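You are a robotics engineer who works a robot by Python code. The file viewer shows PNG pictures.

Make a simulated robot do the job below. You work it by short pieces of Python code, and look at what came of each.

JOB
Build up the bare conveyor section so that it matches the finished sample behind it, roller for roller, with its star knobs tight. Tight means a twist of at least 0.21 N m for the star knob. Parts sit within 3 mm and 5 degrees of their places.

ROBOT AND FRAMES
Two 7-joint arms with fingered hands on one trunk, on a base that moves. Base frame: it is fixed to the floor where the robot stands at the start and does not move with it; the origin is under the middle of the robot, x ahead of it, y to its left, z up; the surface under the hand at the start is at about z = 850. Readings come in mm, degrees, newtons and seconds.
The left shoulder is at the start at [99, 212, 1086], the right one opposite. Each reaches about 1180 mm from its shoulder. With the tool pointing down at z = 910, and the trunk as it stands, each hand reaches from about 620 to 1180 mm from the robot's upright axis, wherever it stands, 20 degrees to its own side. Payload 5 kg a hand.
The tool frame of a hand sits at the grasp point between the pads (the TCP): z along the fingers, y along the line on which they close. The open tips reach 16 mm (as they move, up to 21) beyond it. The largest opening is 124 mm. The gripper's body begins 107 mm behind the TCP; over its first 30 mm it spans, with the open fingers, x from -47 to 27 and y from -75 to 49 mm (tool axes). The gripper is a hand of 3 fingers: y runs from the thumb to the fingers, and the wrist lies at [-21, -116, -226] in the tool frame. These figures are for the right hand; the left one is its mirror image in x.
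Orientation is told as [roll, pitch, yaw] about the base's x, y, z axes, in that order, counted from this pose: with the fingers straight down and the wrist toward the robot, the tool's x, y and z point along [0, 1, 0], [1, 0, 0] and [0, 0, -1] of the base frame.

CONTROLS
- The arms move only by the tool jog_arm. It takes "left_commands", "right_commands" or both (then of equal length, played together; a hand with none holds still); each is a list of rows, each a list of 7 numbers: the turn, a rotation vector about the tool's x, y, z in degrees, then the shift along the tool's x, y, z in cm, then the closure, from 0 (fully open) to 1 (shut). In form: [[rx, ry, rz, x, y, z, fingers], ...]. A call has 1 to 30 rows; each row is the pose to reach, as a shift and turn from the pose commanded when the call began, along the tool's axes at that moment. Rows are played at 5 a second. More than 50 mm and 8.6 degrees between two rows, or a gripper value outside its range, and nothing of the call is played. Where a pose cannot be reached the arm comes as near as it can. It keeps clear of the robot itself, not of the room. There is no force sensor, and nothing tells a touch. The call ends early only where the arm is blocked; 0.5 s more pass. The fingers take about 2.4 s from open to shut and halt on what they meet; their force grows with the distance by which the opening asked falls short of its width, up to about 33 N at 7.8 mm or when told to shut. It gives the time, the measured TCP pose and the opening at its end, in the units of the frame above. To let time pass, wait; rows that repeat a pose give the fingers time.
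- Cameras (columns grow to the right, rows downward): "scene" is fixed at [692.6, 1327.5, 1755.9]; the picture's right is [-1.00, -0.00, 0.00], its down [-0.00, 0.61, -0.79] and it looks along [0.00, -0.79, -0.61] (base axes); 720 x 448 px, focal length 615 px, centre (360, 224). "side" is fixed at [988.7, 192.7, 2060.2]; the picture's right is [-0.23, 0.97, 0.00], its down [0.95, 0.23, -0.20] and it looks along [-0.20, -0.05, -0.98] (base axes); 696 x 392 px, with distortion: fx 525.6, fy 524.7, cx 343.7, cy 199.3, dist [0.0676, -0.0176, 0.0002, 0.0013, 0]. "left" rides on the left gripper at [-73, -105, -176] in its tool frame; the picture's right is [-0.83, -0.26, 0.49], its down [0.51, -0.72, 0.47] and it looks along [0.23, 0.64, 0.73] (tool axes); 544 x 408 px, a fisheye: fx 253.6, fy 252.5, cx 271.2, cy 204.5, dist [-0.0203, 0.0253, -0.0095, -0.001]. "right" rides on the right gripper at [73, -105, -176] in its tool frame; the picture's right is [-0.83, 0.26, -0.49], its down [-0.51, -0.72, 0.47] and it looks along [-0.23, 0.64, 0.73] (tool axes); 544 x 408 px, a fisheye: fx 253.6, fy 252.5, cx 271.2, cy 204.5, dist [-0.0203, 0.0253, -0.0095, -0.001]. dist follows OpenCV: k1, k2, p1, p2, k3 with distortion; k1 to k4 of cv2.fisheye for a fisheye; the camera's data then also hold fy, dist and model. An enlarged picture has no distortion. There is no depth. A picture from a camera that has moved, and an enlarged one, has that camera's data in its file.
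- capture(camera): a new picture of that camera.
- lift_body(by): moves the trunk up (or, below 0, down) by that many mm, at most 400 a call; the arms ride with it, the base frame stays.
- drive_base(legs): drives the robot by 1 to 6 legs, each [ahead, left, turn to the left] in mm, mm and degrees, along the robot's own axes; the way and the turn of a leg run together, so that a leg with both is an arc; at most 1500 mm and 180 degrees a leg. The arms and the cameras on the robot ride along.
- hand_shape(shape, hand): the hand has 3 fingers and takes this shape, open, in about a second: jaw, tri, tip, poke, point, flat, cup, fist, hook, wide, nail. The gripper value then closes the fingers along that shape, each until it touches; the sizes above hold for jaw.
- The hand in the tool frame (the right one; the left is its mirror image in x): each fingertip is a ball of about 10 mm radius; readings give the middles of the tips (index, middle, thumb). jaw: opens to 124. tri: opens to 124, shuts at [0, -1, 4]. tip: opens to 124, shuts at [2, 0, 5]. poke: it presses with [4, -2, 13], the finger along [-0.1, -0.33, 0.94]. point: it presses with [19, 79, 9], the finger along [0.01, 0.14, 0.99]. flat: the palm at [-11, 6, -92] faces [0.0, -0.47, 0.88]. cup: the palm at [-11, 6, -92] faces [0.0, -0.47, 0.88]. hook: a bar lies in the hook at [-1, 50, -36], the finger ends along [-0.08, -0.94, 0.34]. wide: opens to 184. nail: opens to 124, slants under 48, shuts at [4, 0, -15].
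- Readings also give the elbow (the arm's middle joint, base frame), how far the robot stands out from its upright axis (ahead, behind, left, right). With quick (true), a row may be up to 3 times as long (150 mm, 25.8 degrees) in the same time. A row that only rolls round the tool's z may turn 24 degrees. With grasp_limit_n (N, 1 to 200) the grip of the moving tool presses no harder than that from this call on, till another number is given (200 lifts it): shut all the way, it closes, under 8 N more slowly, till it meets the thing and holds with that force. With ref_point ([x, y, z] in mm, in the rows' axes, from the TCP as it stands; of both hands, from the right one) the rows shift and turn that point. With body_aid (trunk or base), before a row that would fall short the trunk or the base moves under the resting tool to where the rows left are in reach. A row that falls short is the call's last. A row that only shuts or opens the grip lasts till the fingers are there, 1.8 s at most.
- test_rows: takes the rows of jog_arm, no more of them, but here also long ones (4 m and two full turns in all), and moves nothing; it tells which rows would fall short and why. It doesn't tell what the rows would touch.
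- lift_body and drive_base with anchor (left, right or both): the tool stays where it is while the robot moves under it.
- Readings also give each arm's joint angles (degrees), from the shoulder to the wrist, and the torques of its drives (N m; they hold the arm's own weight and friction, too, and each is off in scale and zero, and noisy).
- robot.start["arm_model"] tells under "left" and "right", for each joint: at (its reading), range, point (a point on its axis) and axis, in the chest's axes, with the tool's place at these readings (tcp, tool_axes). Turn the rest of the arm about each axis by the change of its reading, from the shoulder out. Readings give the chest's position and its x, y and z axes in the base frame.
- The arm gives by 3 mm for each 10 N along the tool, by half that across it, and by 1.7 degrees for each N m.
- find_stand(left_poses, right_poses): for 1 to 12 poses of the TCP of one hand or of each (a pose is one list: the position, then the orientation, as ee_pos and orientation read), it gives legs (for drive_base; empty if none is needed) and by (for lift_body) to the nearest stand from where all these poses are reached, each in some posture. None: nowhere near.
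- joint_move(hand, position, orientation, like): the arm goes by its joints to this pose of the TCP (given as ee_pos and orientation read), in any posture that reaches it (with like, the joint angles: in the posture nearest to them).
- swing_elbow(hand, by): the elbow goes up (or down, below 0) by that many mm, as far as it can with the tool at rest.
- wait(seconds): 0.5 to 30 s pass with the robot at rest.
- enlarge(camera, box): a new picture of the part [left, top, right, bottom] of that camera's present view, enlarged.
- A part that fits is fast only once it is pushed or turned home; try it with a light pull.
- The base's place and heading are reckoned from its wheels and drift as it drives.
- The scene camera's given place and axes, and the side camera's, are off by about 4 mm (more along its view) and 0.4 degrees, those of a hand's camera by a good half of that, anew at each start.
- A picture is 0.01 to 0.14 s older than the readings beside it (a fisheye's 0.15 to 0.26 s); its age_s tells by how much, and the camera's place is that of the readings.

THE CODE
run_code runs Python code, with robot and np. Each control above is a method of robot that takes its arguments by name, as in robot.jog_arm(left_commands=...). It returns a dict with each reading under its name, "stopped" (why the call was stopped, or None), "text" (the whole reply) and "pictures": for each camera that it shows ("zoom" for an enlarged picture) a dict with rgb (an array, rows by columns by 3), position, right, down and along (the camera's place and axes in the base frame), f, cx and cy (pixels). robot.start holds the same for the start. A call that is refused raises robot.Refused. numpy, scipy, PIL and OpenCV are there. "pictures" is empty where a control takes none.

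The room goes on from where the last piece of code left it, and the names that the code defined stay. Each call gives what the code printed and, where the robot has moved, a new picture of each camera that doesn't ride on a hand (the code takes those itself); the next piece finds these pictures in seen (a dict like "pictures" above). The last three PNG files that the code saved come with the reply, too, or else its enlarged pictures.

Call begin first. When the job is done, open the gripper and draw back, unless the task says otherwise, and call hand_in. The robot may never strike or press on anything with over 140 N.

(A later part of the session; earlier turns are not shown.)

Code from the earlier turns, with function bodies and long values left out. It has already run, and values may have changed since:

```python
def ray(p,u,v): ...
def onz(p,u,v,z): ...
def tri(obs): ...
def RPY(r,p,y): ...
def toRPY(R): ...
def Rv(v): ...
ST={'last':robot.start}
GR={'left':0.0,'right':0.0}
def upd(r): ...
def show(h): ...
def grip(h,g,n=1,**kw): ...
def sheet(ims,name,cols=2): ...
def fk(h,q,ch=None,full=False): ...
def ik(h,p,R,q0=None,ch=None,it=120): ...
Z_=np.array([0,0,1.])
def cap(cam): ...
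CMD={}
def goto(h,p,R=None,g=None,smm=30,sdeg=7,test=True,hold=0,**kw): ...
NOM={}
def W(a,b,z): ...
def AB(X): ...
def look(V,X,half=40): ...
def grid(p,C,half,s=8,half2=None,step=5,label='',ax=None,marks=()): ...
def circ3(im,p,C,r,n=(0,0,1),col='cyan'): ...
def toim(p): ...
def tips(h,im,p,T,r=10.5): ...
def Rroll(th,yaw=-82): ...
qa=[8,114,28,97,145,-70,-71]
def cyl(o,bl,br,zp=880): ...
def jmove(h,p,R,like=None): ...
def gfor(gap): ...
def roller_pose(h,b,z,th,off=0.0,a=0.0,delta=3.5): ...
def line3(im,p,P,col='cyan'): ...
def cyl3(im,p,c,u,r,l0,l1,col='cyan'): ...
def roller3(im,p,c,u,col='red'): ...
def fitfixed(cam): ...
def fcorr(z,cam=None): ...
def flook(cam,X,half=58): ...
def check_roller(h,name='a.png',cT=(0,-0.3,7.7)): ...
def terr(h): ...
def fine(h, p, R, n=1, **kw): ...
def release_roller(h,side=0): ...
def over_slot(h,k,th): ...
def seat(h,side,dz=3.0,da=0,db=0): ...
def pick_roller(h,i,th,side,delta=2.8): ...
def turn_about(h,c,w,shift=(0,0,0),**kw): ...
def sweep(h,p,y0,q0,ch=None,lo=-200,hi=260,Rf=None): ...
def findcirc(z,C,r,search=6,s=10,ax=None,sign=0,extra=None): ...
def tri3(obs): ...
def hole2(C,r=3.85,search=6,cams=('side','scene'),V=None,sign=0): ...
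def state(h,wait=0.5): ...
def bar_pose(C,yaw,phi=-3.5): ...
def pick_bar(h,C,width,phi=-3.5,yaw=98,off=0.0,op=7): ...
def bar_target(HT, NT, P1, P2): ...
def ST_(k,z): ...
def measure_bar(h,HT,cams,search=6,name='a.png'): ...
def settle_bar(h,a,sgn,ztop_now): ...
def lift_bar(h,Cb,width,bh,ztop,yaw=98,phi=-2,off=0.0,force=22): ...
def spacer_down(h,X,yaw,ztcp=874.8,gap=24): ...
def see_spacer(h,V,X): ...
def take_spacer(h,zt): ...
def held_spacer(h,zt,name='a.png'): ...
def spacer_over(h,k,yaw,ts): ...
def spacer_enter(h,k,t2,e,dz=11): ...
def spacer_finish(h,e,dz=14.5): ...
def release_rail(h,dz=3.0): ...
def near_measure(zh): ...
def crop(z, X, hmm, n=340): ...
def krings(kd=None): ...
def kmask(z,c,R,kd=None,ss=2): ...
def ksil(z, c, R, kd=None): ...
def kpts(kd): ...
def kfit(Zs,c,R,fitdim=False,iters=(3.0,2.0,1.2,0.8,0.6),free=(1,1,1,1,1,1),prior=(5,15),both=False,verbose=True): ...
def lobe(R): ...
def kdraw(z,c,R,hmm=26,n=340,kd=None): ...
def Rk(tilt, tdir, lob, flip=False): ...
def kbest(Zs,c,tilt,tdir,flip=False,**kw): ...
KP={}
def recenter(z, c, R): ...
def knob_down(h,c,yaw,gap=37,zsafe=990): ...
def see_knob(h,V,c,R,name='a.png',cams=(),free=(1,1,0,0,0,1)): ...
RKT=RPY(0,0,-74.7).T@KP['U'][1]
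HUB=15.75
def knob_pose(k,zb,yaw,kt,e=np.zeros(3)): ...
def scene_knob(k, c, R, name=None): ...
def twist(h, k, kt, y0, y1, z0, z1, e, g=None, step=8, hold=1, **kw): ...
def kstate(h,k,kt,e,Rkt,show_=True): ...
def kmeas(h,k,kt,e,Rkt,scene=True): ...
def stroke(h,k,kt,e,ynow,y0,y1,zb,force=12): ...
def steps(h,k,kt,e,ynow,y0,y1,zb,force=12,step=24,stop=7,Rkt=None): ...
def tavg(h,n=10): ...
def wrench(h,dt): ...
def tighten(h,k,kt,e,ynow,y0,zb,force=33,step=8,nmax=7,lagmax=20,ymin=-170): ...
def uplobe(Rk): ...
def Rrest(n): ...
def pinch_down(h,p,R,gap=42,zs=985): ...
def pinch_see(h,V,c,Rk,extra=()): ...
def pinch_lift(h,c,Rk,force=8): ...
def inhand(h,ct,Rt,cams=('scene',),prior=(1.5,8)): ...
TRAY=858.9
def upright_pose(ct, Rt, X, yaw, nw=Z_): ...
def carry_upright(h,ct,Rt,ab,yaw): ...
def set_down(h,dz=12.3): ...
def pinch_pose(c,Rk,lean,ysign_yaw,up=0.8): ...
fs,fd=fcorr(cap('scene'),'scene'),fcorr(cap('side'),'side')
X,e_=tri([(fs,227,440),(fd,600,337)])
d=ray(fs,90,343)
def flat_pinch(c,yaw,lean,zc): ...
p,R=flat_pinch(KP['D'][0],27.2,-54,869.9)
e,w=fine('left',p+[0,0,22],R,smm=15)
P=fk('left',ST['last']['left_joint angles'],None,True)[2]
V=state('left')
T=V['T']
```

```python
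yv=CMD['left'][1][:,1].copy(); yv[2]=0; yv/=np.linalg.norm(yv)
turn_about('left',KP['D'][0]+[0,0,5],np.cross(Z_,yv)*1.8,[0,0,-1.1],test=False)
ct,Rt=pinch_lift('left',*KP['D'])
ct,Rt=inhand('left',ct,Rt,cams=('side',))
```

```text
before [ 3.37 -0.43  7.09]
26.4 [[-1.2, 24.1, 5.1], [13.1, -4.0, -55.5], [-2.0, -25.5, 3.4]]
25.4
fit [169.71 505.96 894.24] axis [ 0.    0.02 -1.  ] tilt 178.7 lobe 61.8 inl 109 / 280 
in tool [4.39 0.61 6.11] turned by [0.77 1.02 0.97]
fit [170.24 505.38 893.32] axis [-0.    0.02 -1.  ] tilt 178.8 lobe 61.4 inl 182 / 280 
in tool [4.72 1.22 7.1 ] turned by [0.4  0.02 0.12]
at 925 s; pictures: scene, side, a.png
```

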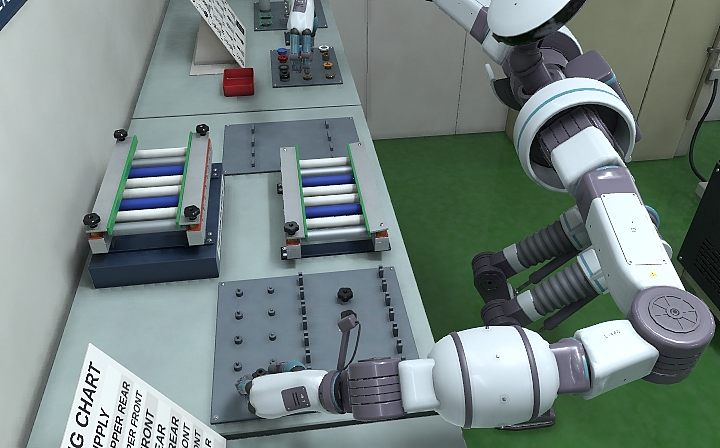

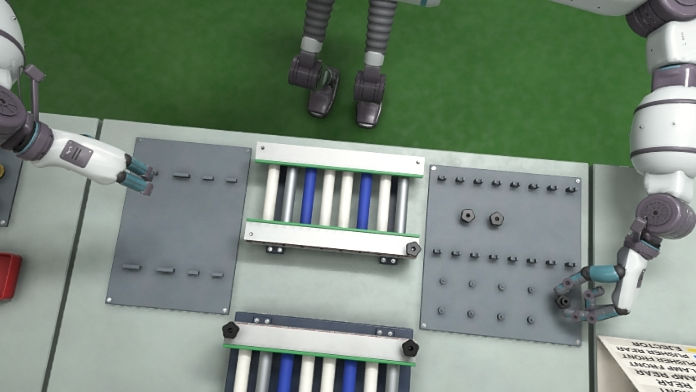

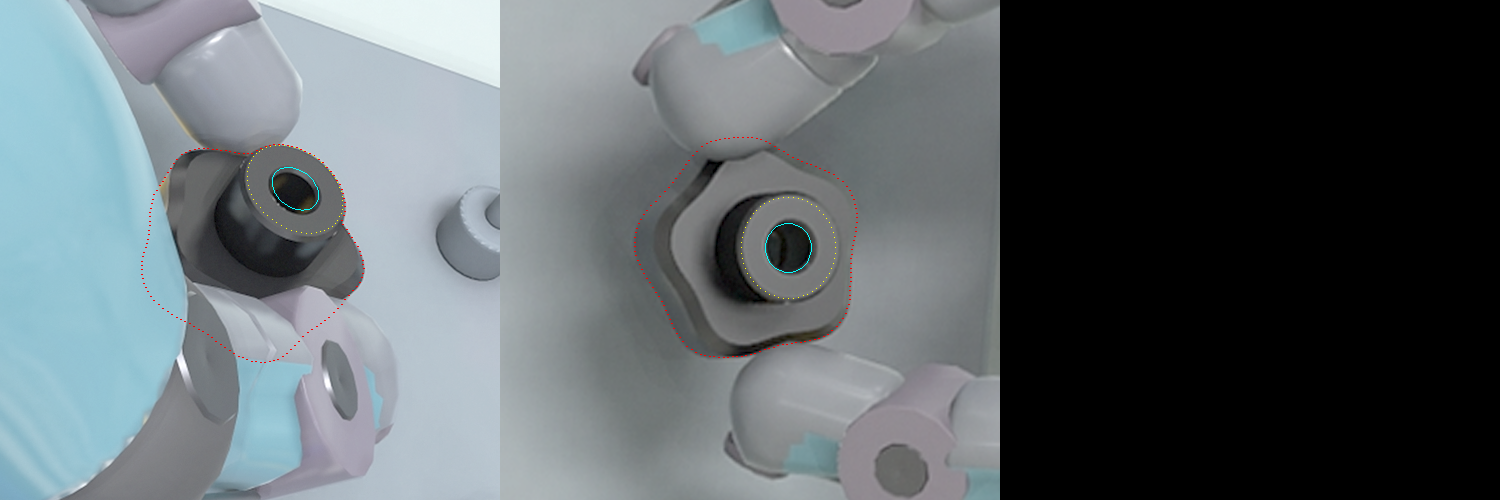

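```python
def lowest(Rk_): return min((g@Rk_.T)[:,2].min() for g in krings([16.2,0,11.5,10,7.7,1.8]))
R1=RPY(0,0,-35)@Rv([-2,0,0]); R2=RPY(0,0,-100)@Rv([0,58,0])@Rv([-2,0,0]); Rk2=R2@Rt; print('axis',Rk2[:,2],lowest(Rk2))
cK=W(30,480,TRAY-lowest(Rk2)); p2=cK-R2@ct
goto('left',W(130,495,925),CMD['left'][1],smm=20)
goto('left',W(80,485,925),R1,smm=20,sdeg=7); print(ST['last']['left_finger_gap'],ST['last']['left_elbow'])
goto('left',p2+[0,0,45],R2,smm=20,sdeg=7); print(ST['last']['left_finger_gap'],AB(ST['last']['left_elbow']))
if ST['last']['left_elbow'][2]<1000: upd(robot.swing_elbow(hand='left',by=1030-ST['last']['left_elbow'][2]))
goto('left',p2+[0,0,12],R2,smm=10,hold=1); show('left'); P=fk('left',ST['last']['left_joint angles'],None,True)[2]; print(AB(P[3:]))
ct,Rt=inhand('left',ct,Rt,cams=('side',))
```

```text
axis [ 0.9  -0.19  0.39] -16.431164807902512
29.6 [248.4, 693.3, 1077.9]
28.6 [-523.    604.21  907.4 ]
left [716.9, 600.0, 887.5] [58.1, -1.2, -101.9] gap 28.7 q [-26.5, 69.8, 61.1, 101.8, 142.9, -62.8, -145.1] t 934.9
[[-549.32  636.4  1026.74]
 [-406.91  667.09 1020.57]
 [-106.76  657.1  1020.42]
 [ -83.15  612.86  997.89]]
fit [ 30.47 479.55 887.16] axis [ 0.87 -0.32  0.39] tilt 67.4 lobe 26.9 inl 188 / 280 
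in tool [4.53 0.72 7.25] turned by [-0.76 -0.63 -0.67]
at 935 s; pictures: scene, side, a.png
```

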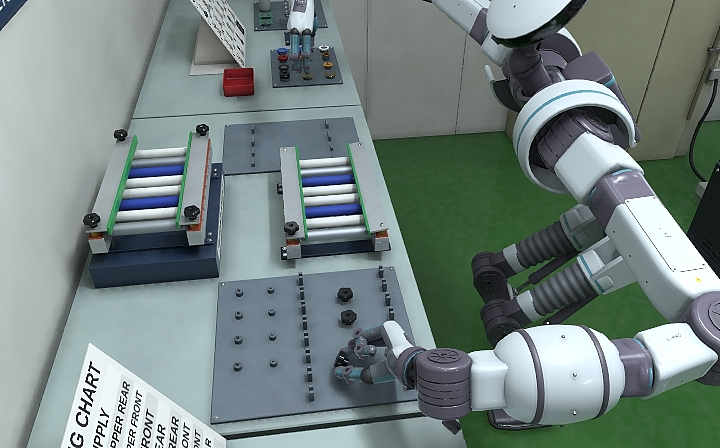

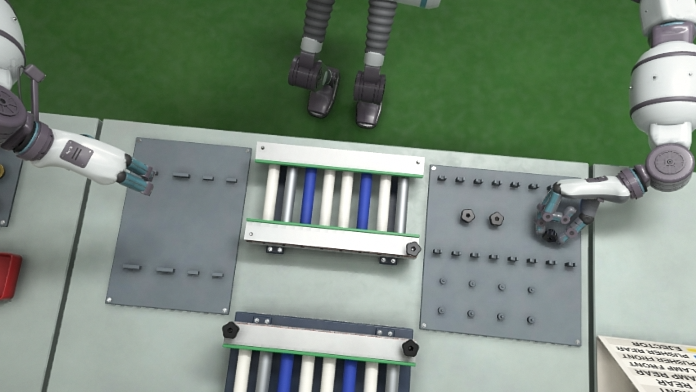

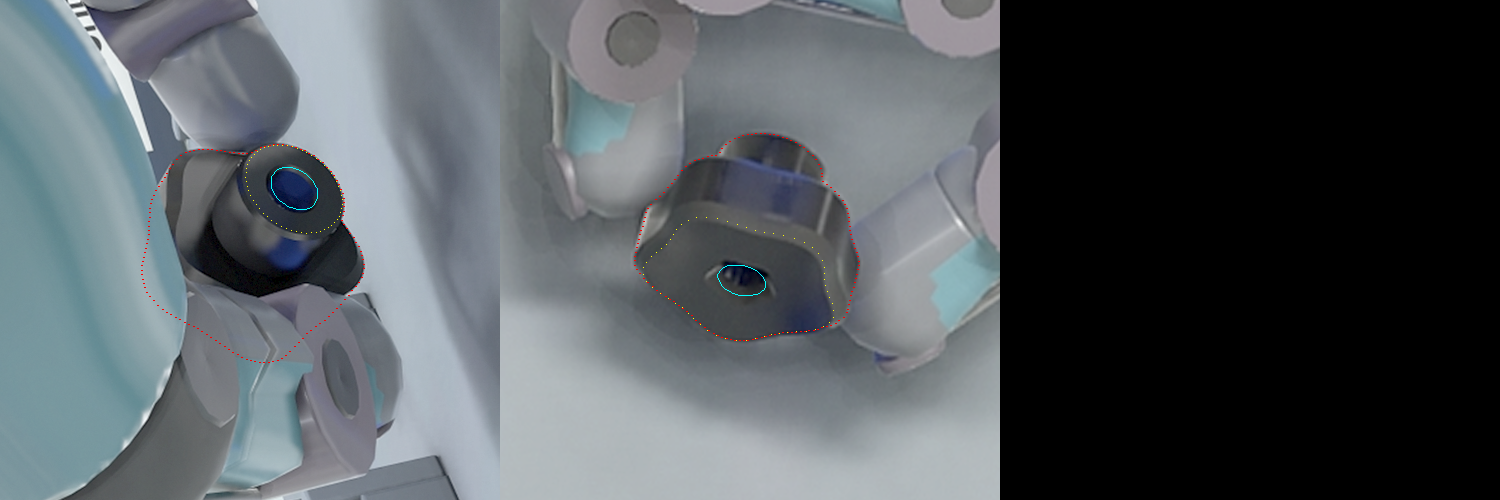

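```python
set_down('left',11.8)
goto('left',W(-60,520,1030),[0,0,-50])
Zs=[flook(c,W(28,480,874)) for c in('side','scene')]
V=state('left'); Zs.append(look(V,W(28,480,874),30))
KP['D']=kbest(Zs[:2],W(27,481,874),55.5,-20)
sheet([kdraw(z,*KP['D'],36,450) for z in Zs],'a.png',3)
```

```text
fit [ 24.3  478.01 873.73] axis [ 0.7  -0.39  0.59] tilt 53.7 lobe 28.5 inl 222 / 280
at 945 s; pictures: scene, side, a.png
```

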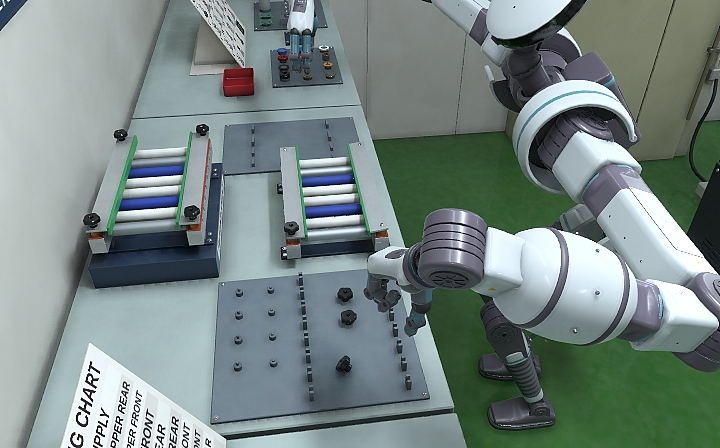

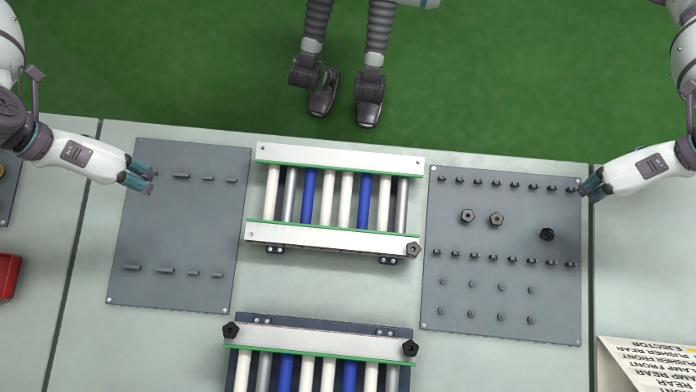

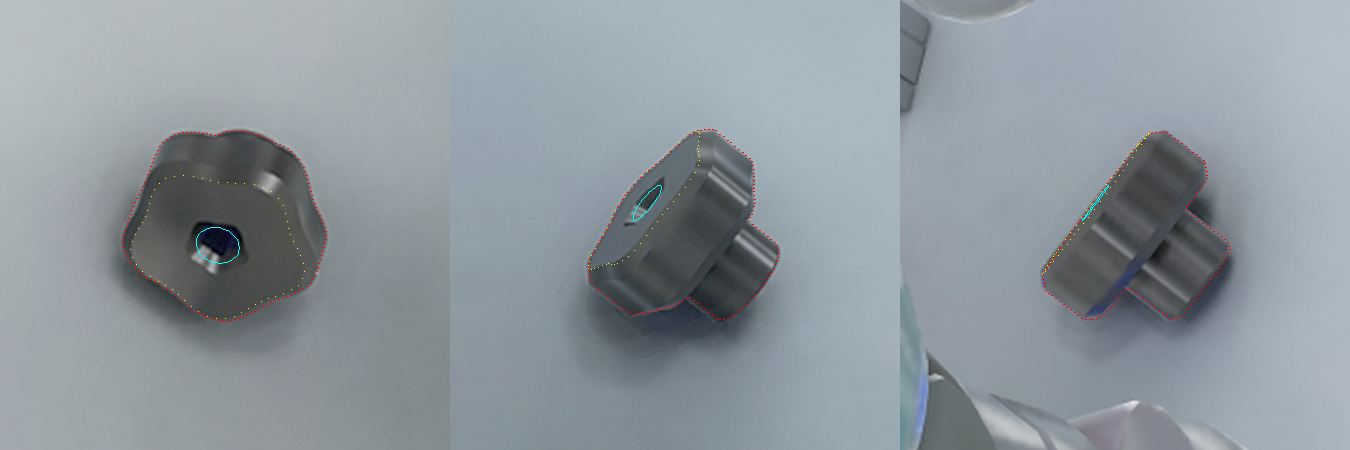

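```python
KP['D']=kfit(Zs,*KP['D'])
p,R=pinch_pose(*KP['D'],10,-111); print(toRPY(R),ik('left',p,R)); V=pinch_down('left',p,R)
T=V['T']; d=T[1].T@(KP['D'][0]-T[0])-R.T@(KP['D'][0]-p); print('offset',d)
pc,Rc=CMD['left']; goto('left',pc+Rc@(d*0.8),Rc,test=False,hold=1)
z=flook('scene',KP['D'][0]); kdraw(z,*KP['D'],36,450).save('b.png')
ct,Rt=pinch_lift('left',*KP['D'])
```

```text
fit [ 24.36 477.94 873.92] axis [ 0.7  -0.41  0.59] tilt 54.0 lobe 29.0 inl 323 / 420 
[ -10.01   -1.97 -112.07] (array([ -16.28,  108.01,   36.78,   80.52,  137.08,  -99.26, -108.8 ]), np.float64(0.02939798138834513), np.float64(15.739469115141162))
down: off [ 0.15 -0.23  0.51] 42.1 [[-1.3, 31.9, 4.6], [11.9, -3.6, -56.4], [-0.6, -32.7, 3.1]]
left [720.9, 593.3, 879.4] [-9.9, -1.8, -112.0] gap 42.1 q [-43.0, 102.8, 73.7, 80.7, 128.1, -106.1, -102.3] t 951.2
offset [-0.15 -0.17  0.53]
before [-0.5  -0.14  4.33]
28.2 [[-1.8, 21.4, 5.4], [12.8, -4.1, -61.6], [-0.4, -27.7, 3.5]]
24.9
fit [ 24.18 478.83 904.16] axis [ 0.72 -0.47  0.51] tilt 59.5 lobe 26.1 inl 76 / 280 
in tool [ 0.39 -2.2   5.37] turned by [-2.19 -5.73  5.29]
at 955 s; pictures: scene, side, b.png, a.png
```

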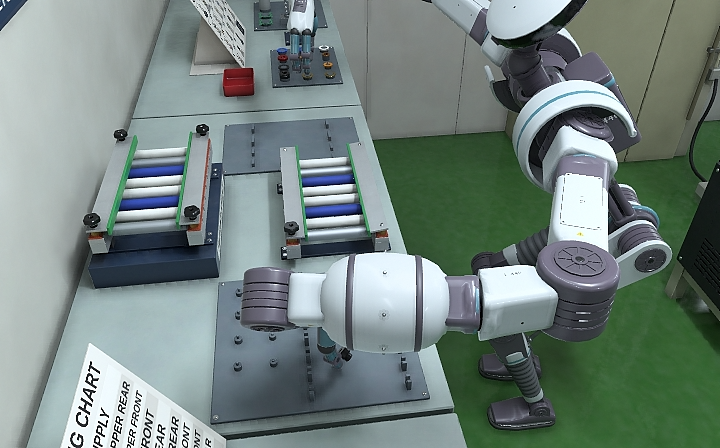

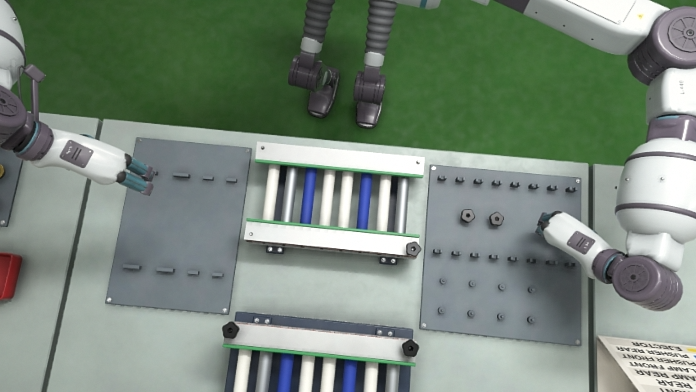

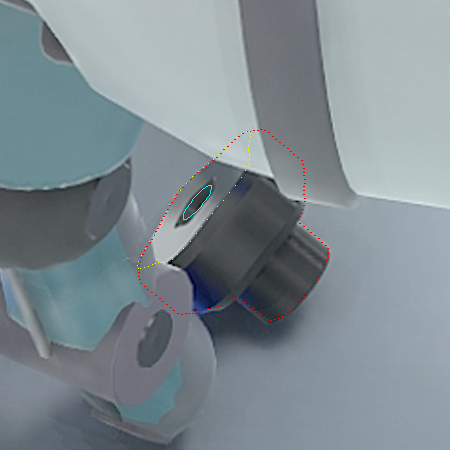

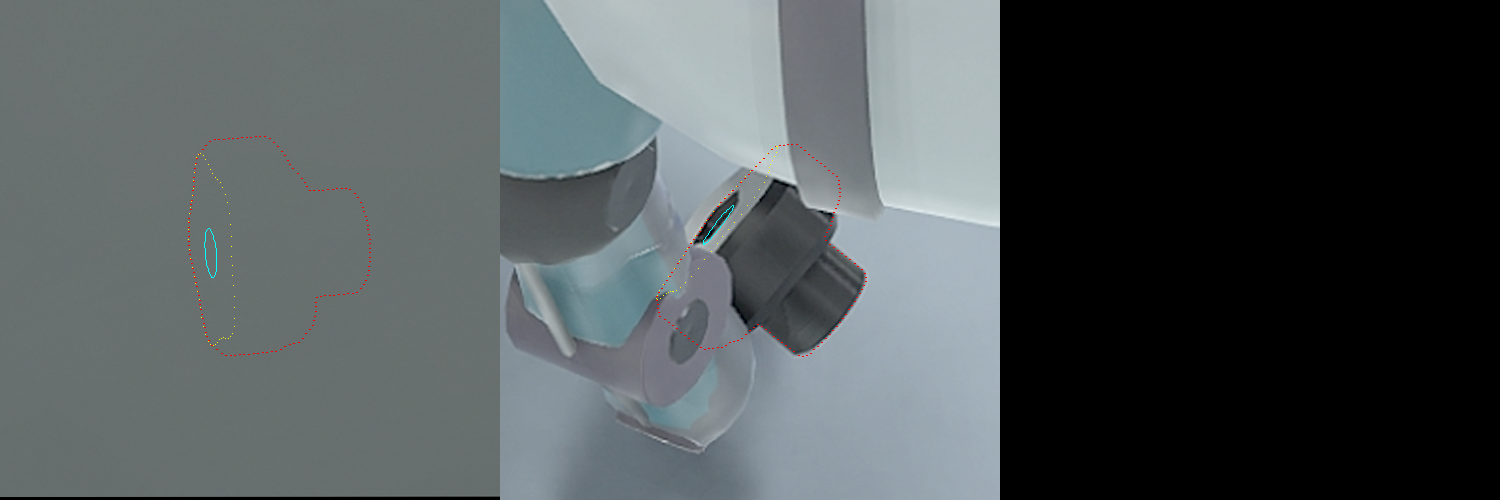

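```python
ct=np.array([-0.8,-1.2,4.3]); Rt=T[1].T@KP['D'][1]
p,R=CMD['left']; goto('left',[p[0],p[1],930],R,smm=20)
p,R=upright_pose(ct,Rt,W(20,470,TRAY+HUB),-90); print(toRPY(R))
goto('left',[p[0],p[1],930],R,smm=20,sdeg=6); print(AB(ST['last']['left_elbow']))
e,w=fine('left',p+[0,0,12],R,smm=15); show('left')
ct,Rt=inhand('left',ct,Rt,cams=('side','scene'))
```

```text
[ 44.17  -1.4  -90.  ]
[-547.14  639.41 1043.6 ]
left [714.0, 585.7, 890.3] [43.9, -1.4, -89.7] gap 24.9 q [-29.5, 70.4, 67.3, 108.8, 128.2, -58.5, -116.2] t 960.7
fit [ 21.19 470.37 885.84] axis [-0.04  0.01  1.  ] tilt 2.2 lobe 38.5 inl 202 / 420 
in tool [-0.56 -1.71  5.59] turned by [ 0.11  2.31 -0.71]
at 961 s; pictures: scene, side, a.png
```

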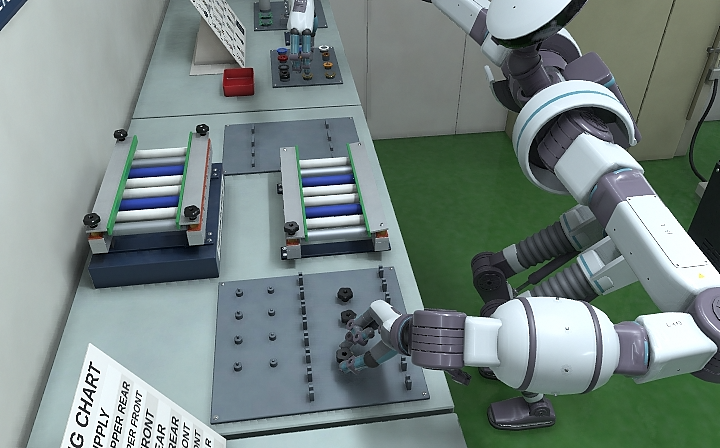

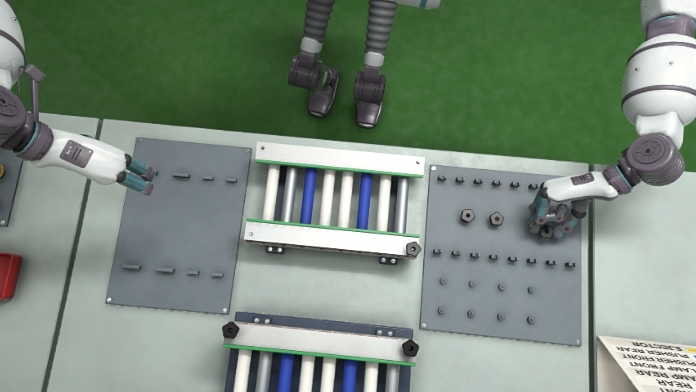

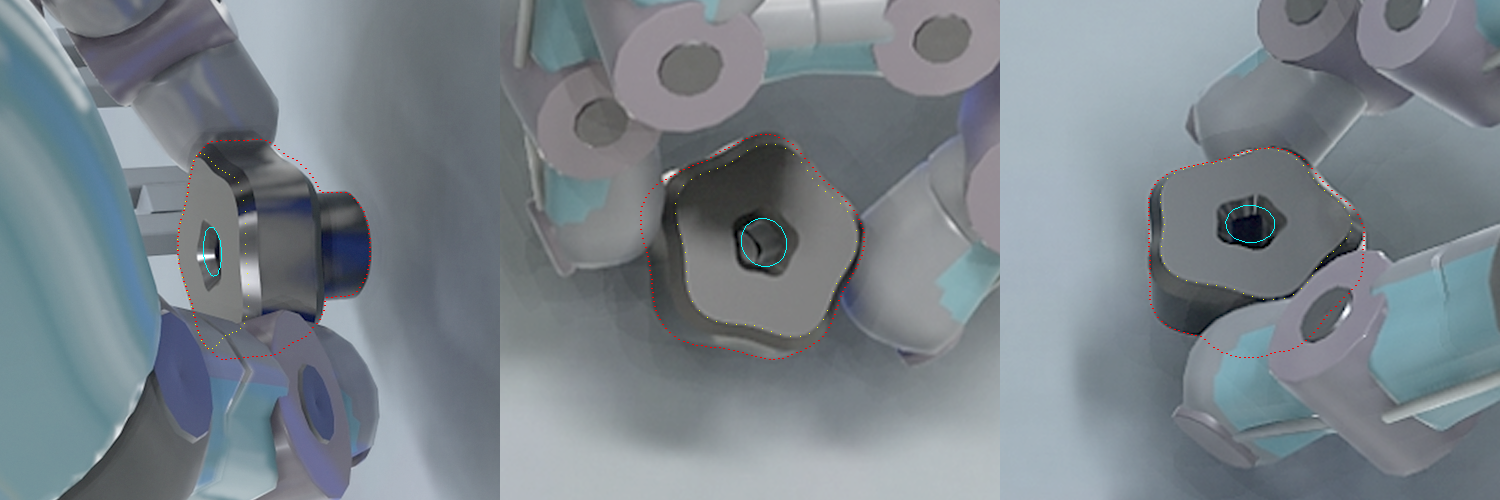

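```python
set_down('left',11.3)
goto('left',W(-80,520,1030),[0,0,-50]); upd(robot.hand_shape(shape='tri',hand='left')); GR['left']=0
def upright_fit(c):
    Zs=[flook(cm,c) for cm in('side','scene')]; o=kbest(Zs,c,0,0,free=(1,1,1,0,0,1)); return o,[kdraw(z,*o) for z in Zs]
ims=[]
for k,c in[('D',W(21,470,874.7)),('S1',W(0,365,874.7)),('S2',W(-1,300.5,874.7))]:
    KP[k],I=upright_fit(c); ims+=I
sheet(ims[0::2]+ims[1::2],'b.png',3)
print(sweep('left',ST_('NL',965),-82,qa,lo=-260))
def near_yaw(R,want): return want+((lobe(R)-want+36)%72-36)
yw=near_yaw(KP['D'][1],-45); print(yw)
V=knob_down('left',KP['D'][0],yw); c1,R1=see_knob('left',V,*KP['D'])
```

```text
fit [ 20.88 468.08 874.55] axis [0. 0. 1.] tilt 0.0 lobe 36.2 inl 227 / 280 
fit [  0.41 364.33 874.6 ] axis [0. 0. 1.] tilt 0.0 lobe 43.1 inl 232 / 280 
fit [ -1.03 299.47 874.59] axis [0. 0. 1.] tilt 0.0 lobe 18.0 inl 237 / 280 
-232:8 -217:11 -202:14 -187:16 -172:19 -157:21 -142:24 -127:23 -112:20 -97:17 -82:14 -67:10 -52:5 -37:1
-35.7934788197004
down: off [ 0.49 -0.48  0.4 ] 37.9 [[-11.8, 27.5, 4.7], [11.9, 27.8, 4.7], [0.0, -29.3, 2.1]]
fit [ 21.09 468.05 874.55] axis [0. 0. 1.] tilt 0.0 lobe 35.4 inl 102 / 140 
in tool [0.2  1.51 5.89] lobe vs y -0.659550857189501
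at 976 s; pictures: scene, side, b.png, a.png
```

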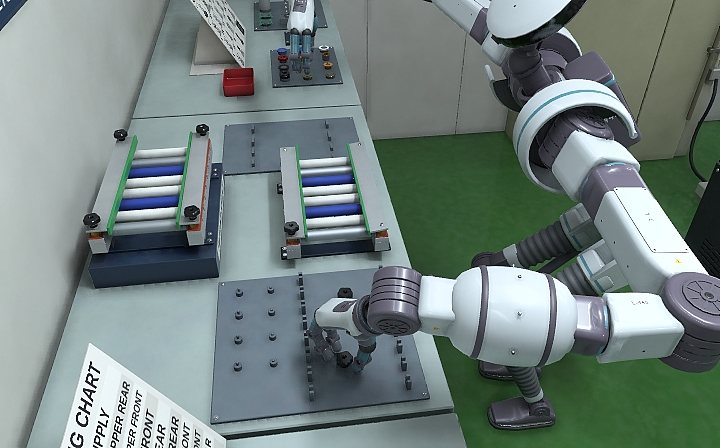

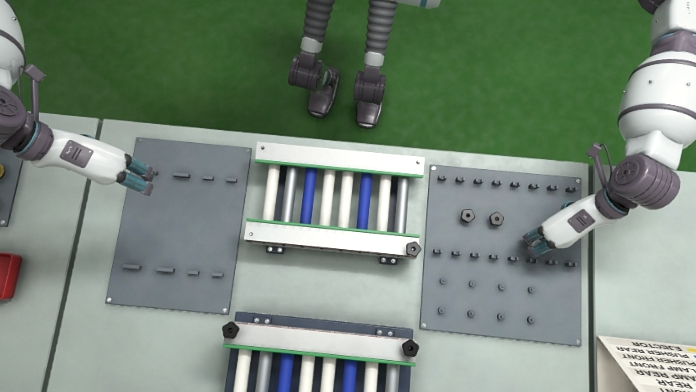

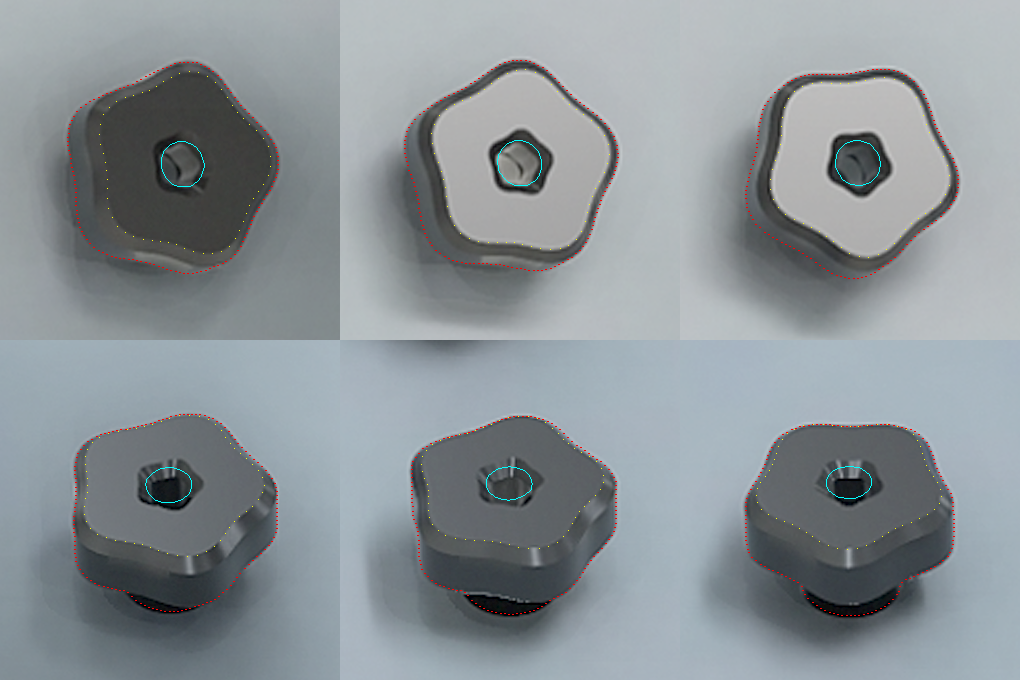

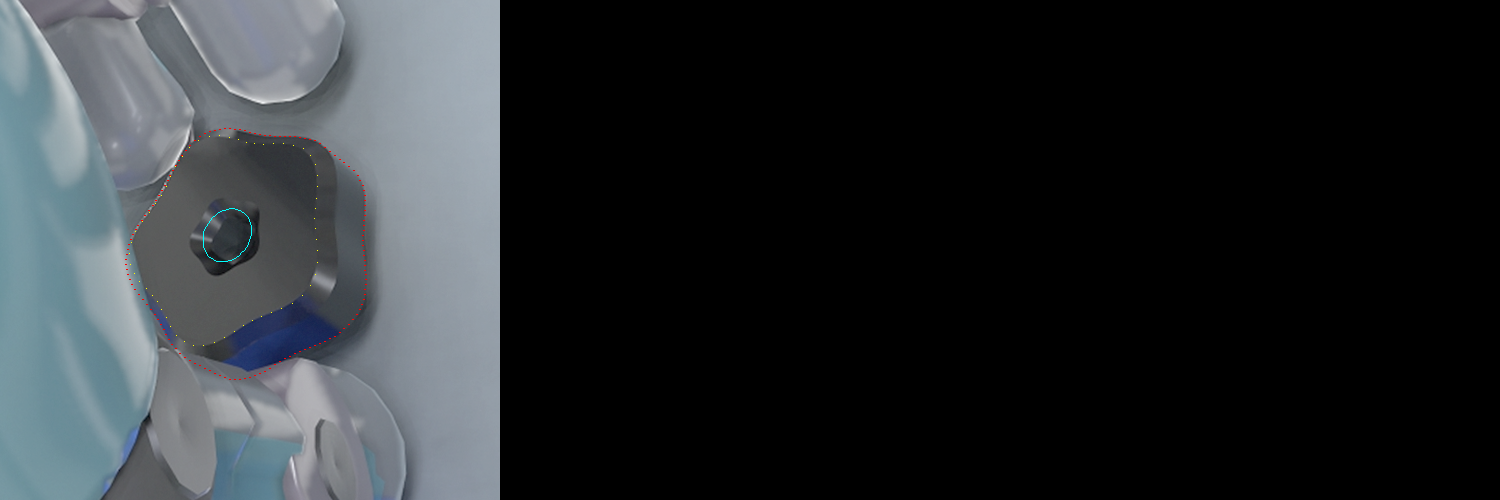

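```python
def knob_over(h,k,yaw,zt=6.0,cams=('scene',)):
    r=grip(h,1.0,2,grasp_limit_n=12); print(r[h+'_finger_gap'],r[h+'_fingertips'])
    p,R=CMD[h]; goto(h,p+[0,0,32],R,smm=8); goto(h,[p[0],p[1],1020],R)
    kt=np.array([0.3*(1 if h=='left' else -1),1.5,zt]); p,R=knob_pose(k,962,yaw,kt)
    pm=(CMD[h][0]+p)/2; y0=toRPY(CMD[h][1])[2]; goto(h,[pm[0],pm[1],1020],[0,0,(y0+yaw)/2]); goto(h,[p[0],p[1],1020],R); goto(h,p,R,smm=15,hold=1); show(h)
    V=state(h); T=V['T']; c=T[0]+T[1]@kt; Zs=[look(V,c,40)]+[flook(cm,c) for cm in cams]
    c1,R1=kfit(Zs,c,T[1]@RKT,iters=(2,1.2,0.8),prior=(1.5,3)); kt=T[1].T@(c1-T[0]); print('in tool',kt,T[1].T@R1[:,2])
    sheet([kdraw(z,c1,R1,36,600) for z in Zs],'a.png'); return kt
kt=knob_over('left','NL',-175)
```

```text
26.0 [[-13.1, 20.7, 4.6], [11.7, 21.2, 4.4], [-1.4, -22.5, 3.3]]
left [643.1, 275.0, 983.1] [0.0, -0.1, -174.9] gap 24.3 q [-33.0, 119.1, 76.8, 118.8, 135.9, -106.8, -113.1] t 986.0
fit [-96.48 170.8  977.31] axis [0.01 0.01 1.  ] tilt 0.9 lobe 42.0 inl 174 / 280 
in tool [0.05 0.92 5.41] [-0.01 -0.01 -1.  ]
at 986 s; pictures: scene, side, a.png
```

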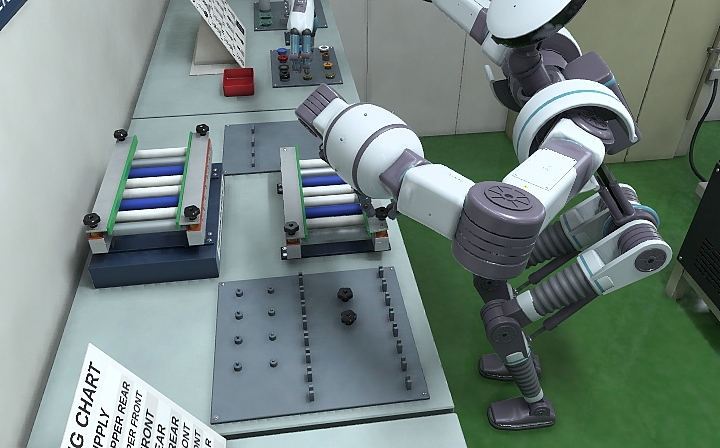

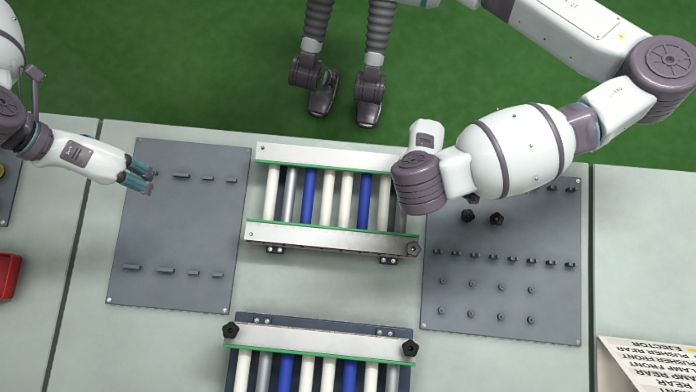

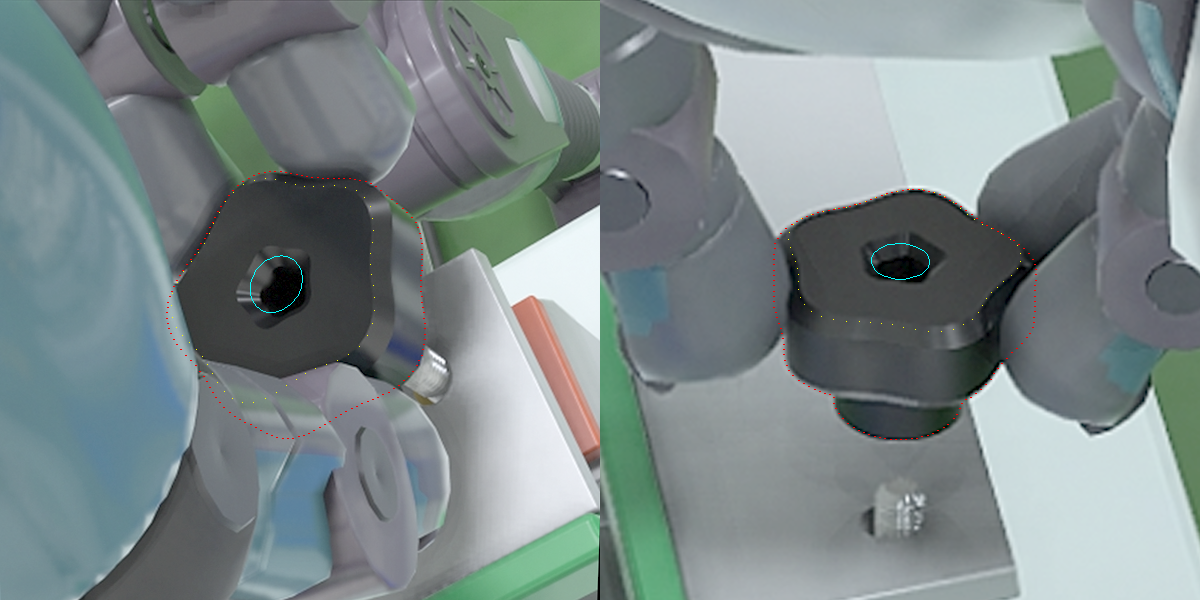

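```python
def engage(h,k,kt,ynow,y0,y1):
    twist(h,k,kt,ynow,y0+5,962,955,np.zeros(3)); twist(h,k,kt,y0+5,y0,955,953,np.zeros(3))
    p,R=knob_pose(k,953,y0,kt); es=[]
    for i in range(3):
        V=state(h); es.append(V['T'][0]-CMD[h][0]); e=np.mean(es,0); goto(h,p-e,R,hold=1,test=False)
    print('tracking',e)
    for zb in(949.5,947.5,946):
        p,R=knob_pose(k,zb,y0,kt,e); goto(h,p,R,smm=1.5,hold=1,test=False); V=state(h); print(zb,'dev',V['T'][0]-CMD[h][0]-e)
    lag,z,ims=kmeas(h,k,kt,e,RKT)
    if (V['T'][0]-CMD[h][0]-e)[2]>2.9: sheet(ims,'a.png'); raise RuntimeError('sits high')
    twist(h,k,kt,y0,y1,946,946-(y0-y1)/360,e); lag,z,I=kmeas(h,k,kt,e,RKT); sheet(ims+I,'a.png',2); return e,lag,z
kt=np.array([0.15,1.1,5.6])
e,lag,z=engage('left','NL',kt,-175,-68,-205); show('left')
```

```text
tracking [-0.69  0.24 -0.87]
949.5 dev [ 0.76 -0.8   1.37]
947.5 dev [ 0.01 -0.21 -0.03]
946 dev [0.17 0.24 1.46]
yaw -68.1 dev [0.17 0.24 1.46] [-0.14 -0.12 -0.14] in tool [-0.1   0.63] lag -0.9 z -2.63 gap 22.3 [-2.21, 0.46, 0.68, -0.08]
yaw 155.0 dev [-0.08 -0.71  1.63] [-0.02  0.2  -0.04] in tool [-0.8   1.56] lag 1.6 z -2.92 gap 22.7 [-3.58, 0.39, -0.75, -0.16]
left [643.4, 275.1, 968.4] [0.1, -0.2, 154.9] gap 22.7 q [-24.9, 125.4, 66.4, 122.7, 128.8, -111.1, -138.8] t 1003.0
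at 1003 s; pictures: scene, side, a.png
```

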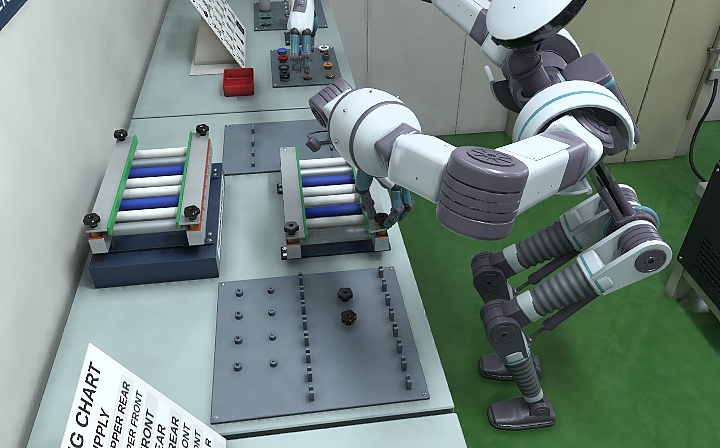

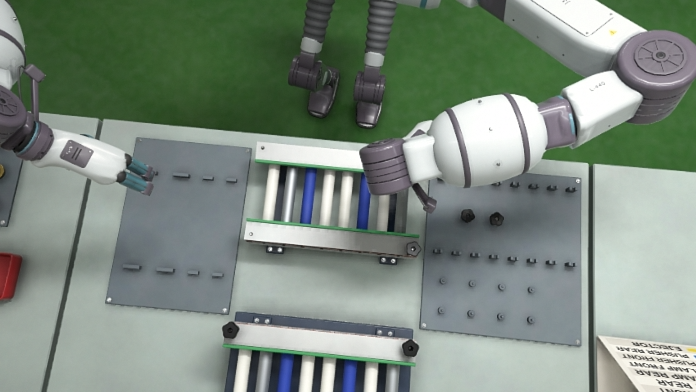

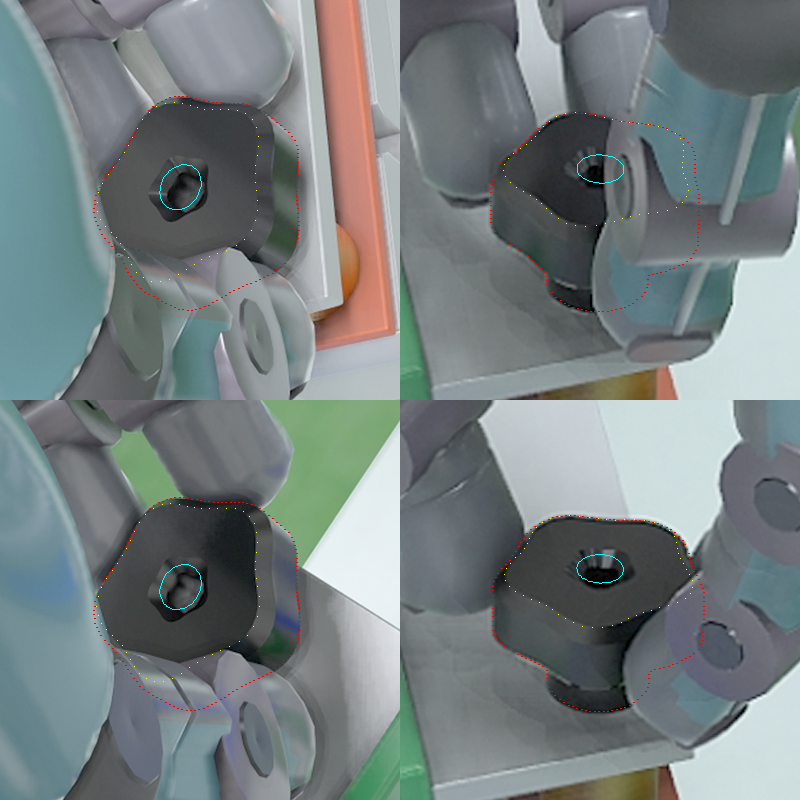

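```python
def pull_test(h,k,kt,e,y,zb):
    p,R=knob_pose(k,zb+1.3,y,kt,e); goto(h,p,R,hold=1,test=False); lag,z,ims=kmeas(h,k,kt,e,RKT)
    p,R=knob_pose(k,zb,y,kt,e); goto(h,p,R,hold=1,test=False); return z
def rundown(h,k,kt,e,y,lag,tot,y0max,y1,upto,scene=True,force=18):
    # tot: degrees that the knob has turned on the thread
    while tot<upto-15:
        zb=947.65-tot/360; a=y+lag; y0=a+72*np.floor((y0max-a)/72); yend=max(y1,y0-(upto-tot))
        grip(h,gfor(38),1)
        twist(h,k,kt,y,y0,zb+0.8,zb+0.3,e,g=gfor(38),step=8.4,hold=0)
        grip(h,1.0,2,grasp_limit_n=force); twist(h,k,kt,y0,yend,zb+0.3,zb-(y0-yend)/360,e); y=yend
        lag,z,ims=kmeas(h,k,kt,e,Rv([0,0,-2])@RKT,scene); tot+=y0-y-lag; print('   turned',round(tot),'expected z',round(-2.35-tot/360,2))
        if abs(lag)>12: print('lagging'); break
    sheet(ims,'a.png'); return y,lag,tot
z2=pull_test('left','NL',kt,e,-205,947.2)
if abs(z2-z)<0.4:
    kt=np.array([0.1,1.3,6.0]); e=np.array([-0.3,0,-0.4])
    y,lag,tot=rundown('left','NL',kt,e,-205,lag,135,-58,-207,1420)
```

```text
yaw 155.0 dev [-0.18 -0.41 -0.89] [ 0.01  0.11 -0.  ] in tool [-0.81  1.07] lag 1.8 z -2.89 gap 22.3 [-4.44, 0.62, -1.47, -0.01]
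yaw 153.0 dev [-0.19  0.32 -0.05] [ 0.16  0.47 -0.01] in tool [-0.03  1.27] lag -0.3 z -3.24 gap 22.7 [-3.64, 1.38, -0.08, -0.39]
   turned 283 expected z -3.14
yaw 152.9 dev [-0.23 -1.   -0.26] [-0.06  0.34 -0.07] in tool [-0.95  1.07] lag 1.9 z -3.76 gap 23.2 [-4.76, 0.72, -0.52, -0.29]
   turned 425 expected z -3.53
yaw 153.0 dev [-0.14 -0.59  0.08] [-0.05  0.39 -0.04] in tool [-0.87  1.1 ] lag 1.5 z -4.15 gap 22.0 [-4.15, 0.66, -0.65, -0.23]
   turned 569 expected z -3.93
yaw 153.2 dev [ 0.11 -0.36  0.3 ] [-0.08  0.32  0.18] in tool [-0.35  1.11] lag 1.9 z -4.57 gap 21.6 [-3.67, 0.56, -1.0, -0.06]
   turned 713 expected z -4.33
yaw 152.9 dev [-0.1  -0.03 -0.48] [ 0.    0.07 -0.08] in tool [-0.34  1.71] lag 0.9 z -4.95 gap 21.1 [-2.99, 1.22, -1.14, -0.11]
   turned 858 expected z -4.73
yaw 152.9 dev [ 0.58 -0.62 -0.28] [ 0.21  0.36 -0.08] in tool [-0.42  2.08] lag 0.6 z -5.33 gap 22.2 [-3.47, 0.61, -1.08, -0.15]
   turned 1002 expected z -5.13
yaw 153.1 dev [ 0.16 -0.61  0.05] [0.22 0.09 0.1 ] in tool [-0.49  1.54] lag 1.0 z -5.69 gap 23.8 [-4.64, 0.61, -0.76, -0.19]
   turned 1146 expected z -5.53
yaw 152.8 dev [ 0.43 -0.37  0.46] [-0.05  0.37 -0.24] in tool [-0.8   1.13] lag 1.8 z -6.16 gap 22.2 [-4.36, 0.37, -0.84, -0.13]
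   turned 1289 expected z -5.93
yaw 167.5 dev [-0.2  -0.44 -0.87] [ 0.01  0.28 -0.09] in tool [-0.76  1.46] lag 3.5 z -6.47 gap 21.7 [-3.95, 1.15, -0.23, -0.37]
   turned 1417 expected z -6.28
at 1108 s; pictures: scene, side, a.png
```

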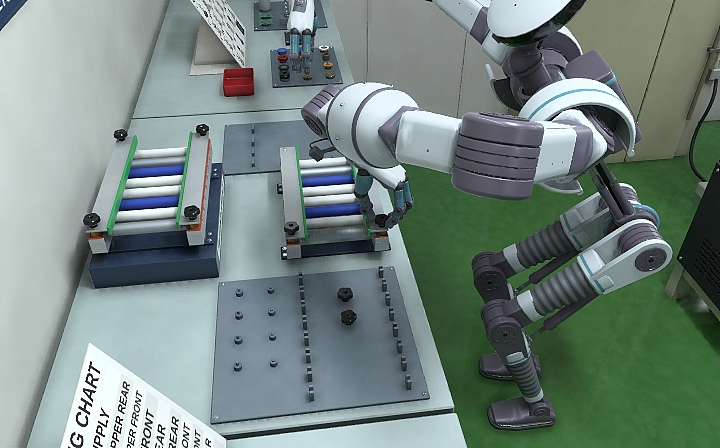

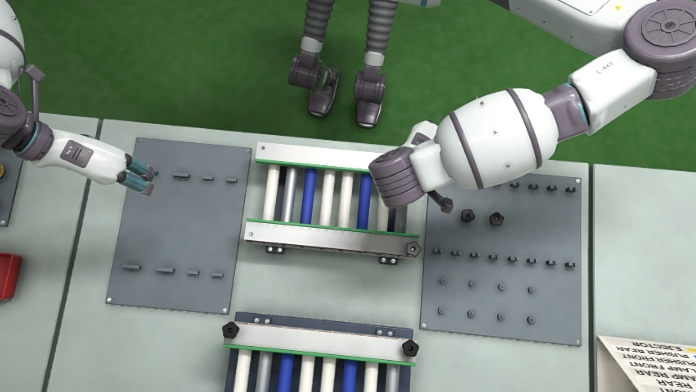

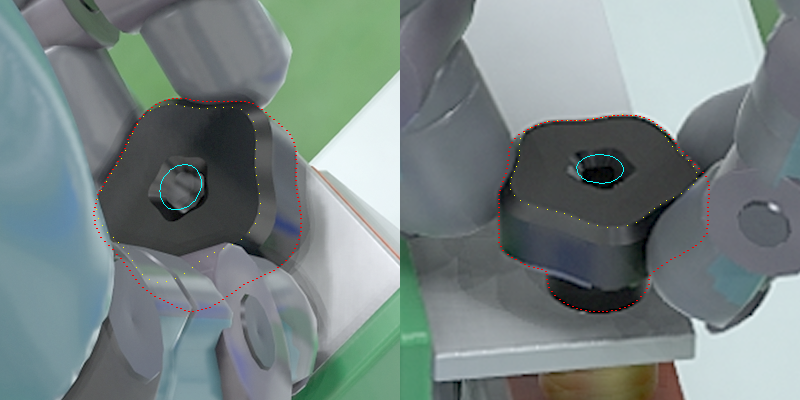

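```python
zb=947.65-tot/360; print(zb)
a_prev=y+lag
y,zb,lag=tighten('left','NL',kt,e,y,y+lag+72,zb,step=10,nmax=2,lagmax=15,ymin=-140)
tot+=a_prev+72-(y+lag); print(tot,y,lag,zb)
```

```text
943.7151445236667
yaw -116.9 dev [-0.06 -0.19 -0.03] [-0.06  0.26  0.  ] in tool [-0.85  1.26] lag -0.4 z 0.0 gap 19.8 [-2.85, 1.5, -0.4, 0.03]
yaw -126.6 dev [ 1.12 -0.49 -0.3 ] [-0.19  0.26  0.31] in tool [-1.14  1.37] lag 0.9 z 0.0 gap 19.5 [-3.75, 1.17, -0.56, -0.03]
    knob turned 8.7
yaw -137.0 dev [ 0.45 -1.01 -0.29] [ 0.1   0.25 -0.  ] in tool [-1.05  1.21] lag 1.2 z 0.0 gap 19.3 [-3.52, 1.26, -1.46, 0.03]
    knob turned 18.4
yaw -137.0 dev [ 0.41 -0.97 -0.26] [ 0.1   0.25 -0.01] in tool [-1.04  1.21] lag 1.1 z 0.0 gap 19.3 [-2.51, 1.28, -1.36, 0.05]
torque change [-0.64 -0.11 -0.81  1.14  0.23 -0.72  0.06] wrench (array([-2.84,  0.86, -0.45, -0.  ,  0.02, -0.1 ]), np.float64(0.09360869746033139)) [ 0.    0.09 -0.04  0.14  0.02 -0.04]
yaw -137.0 dev [ 0.12 -0.98 -0.12] [ 0.18  0.24 -0.03] in tool [-0.93  0.92] lag 0.6 z 0.0 gap 38.5 [-4.13, 1.07, -0.7, -0.11]
knob at -136.38075291279623
1435.9789004292898 -136.94982396347402 0.5690710506777918 943.6873667458889
at 1129 s; pictures: scene, side, a.png
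```

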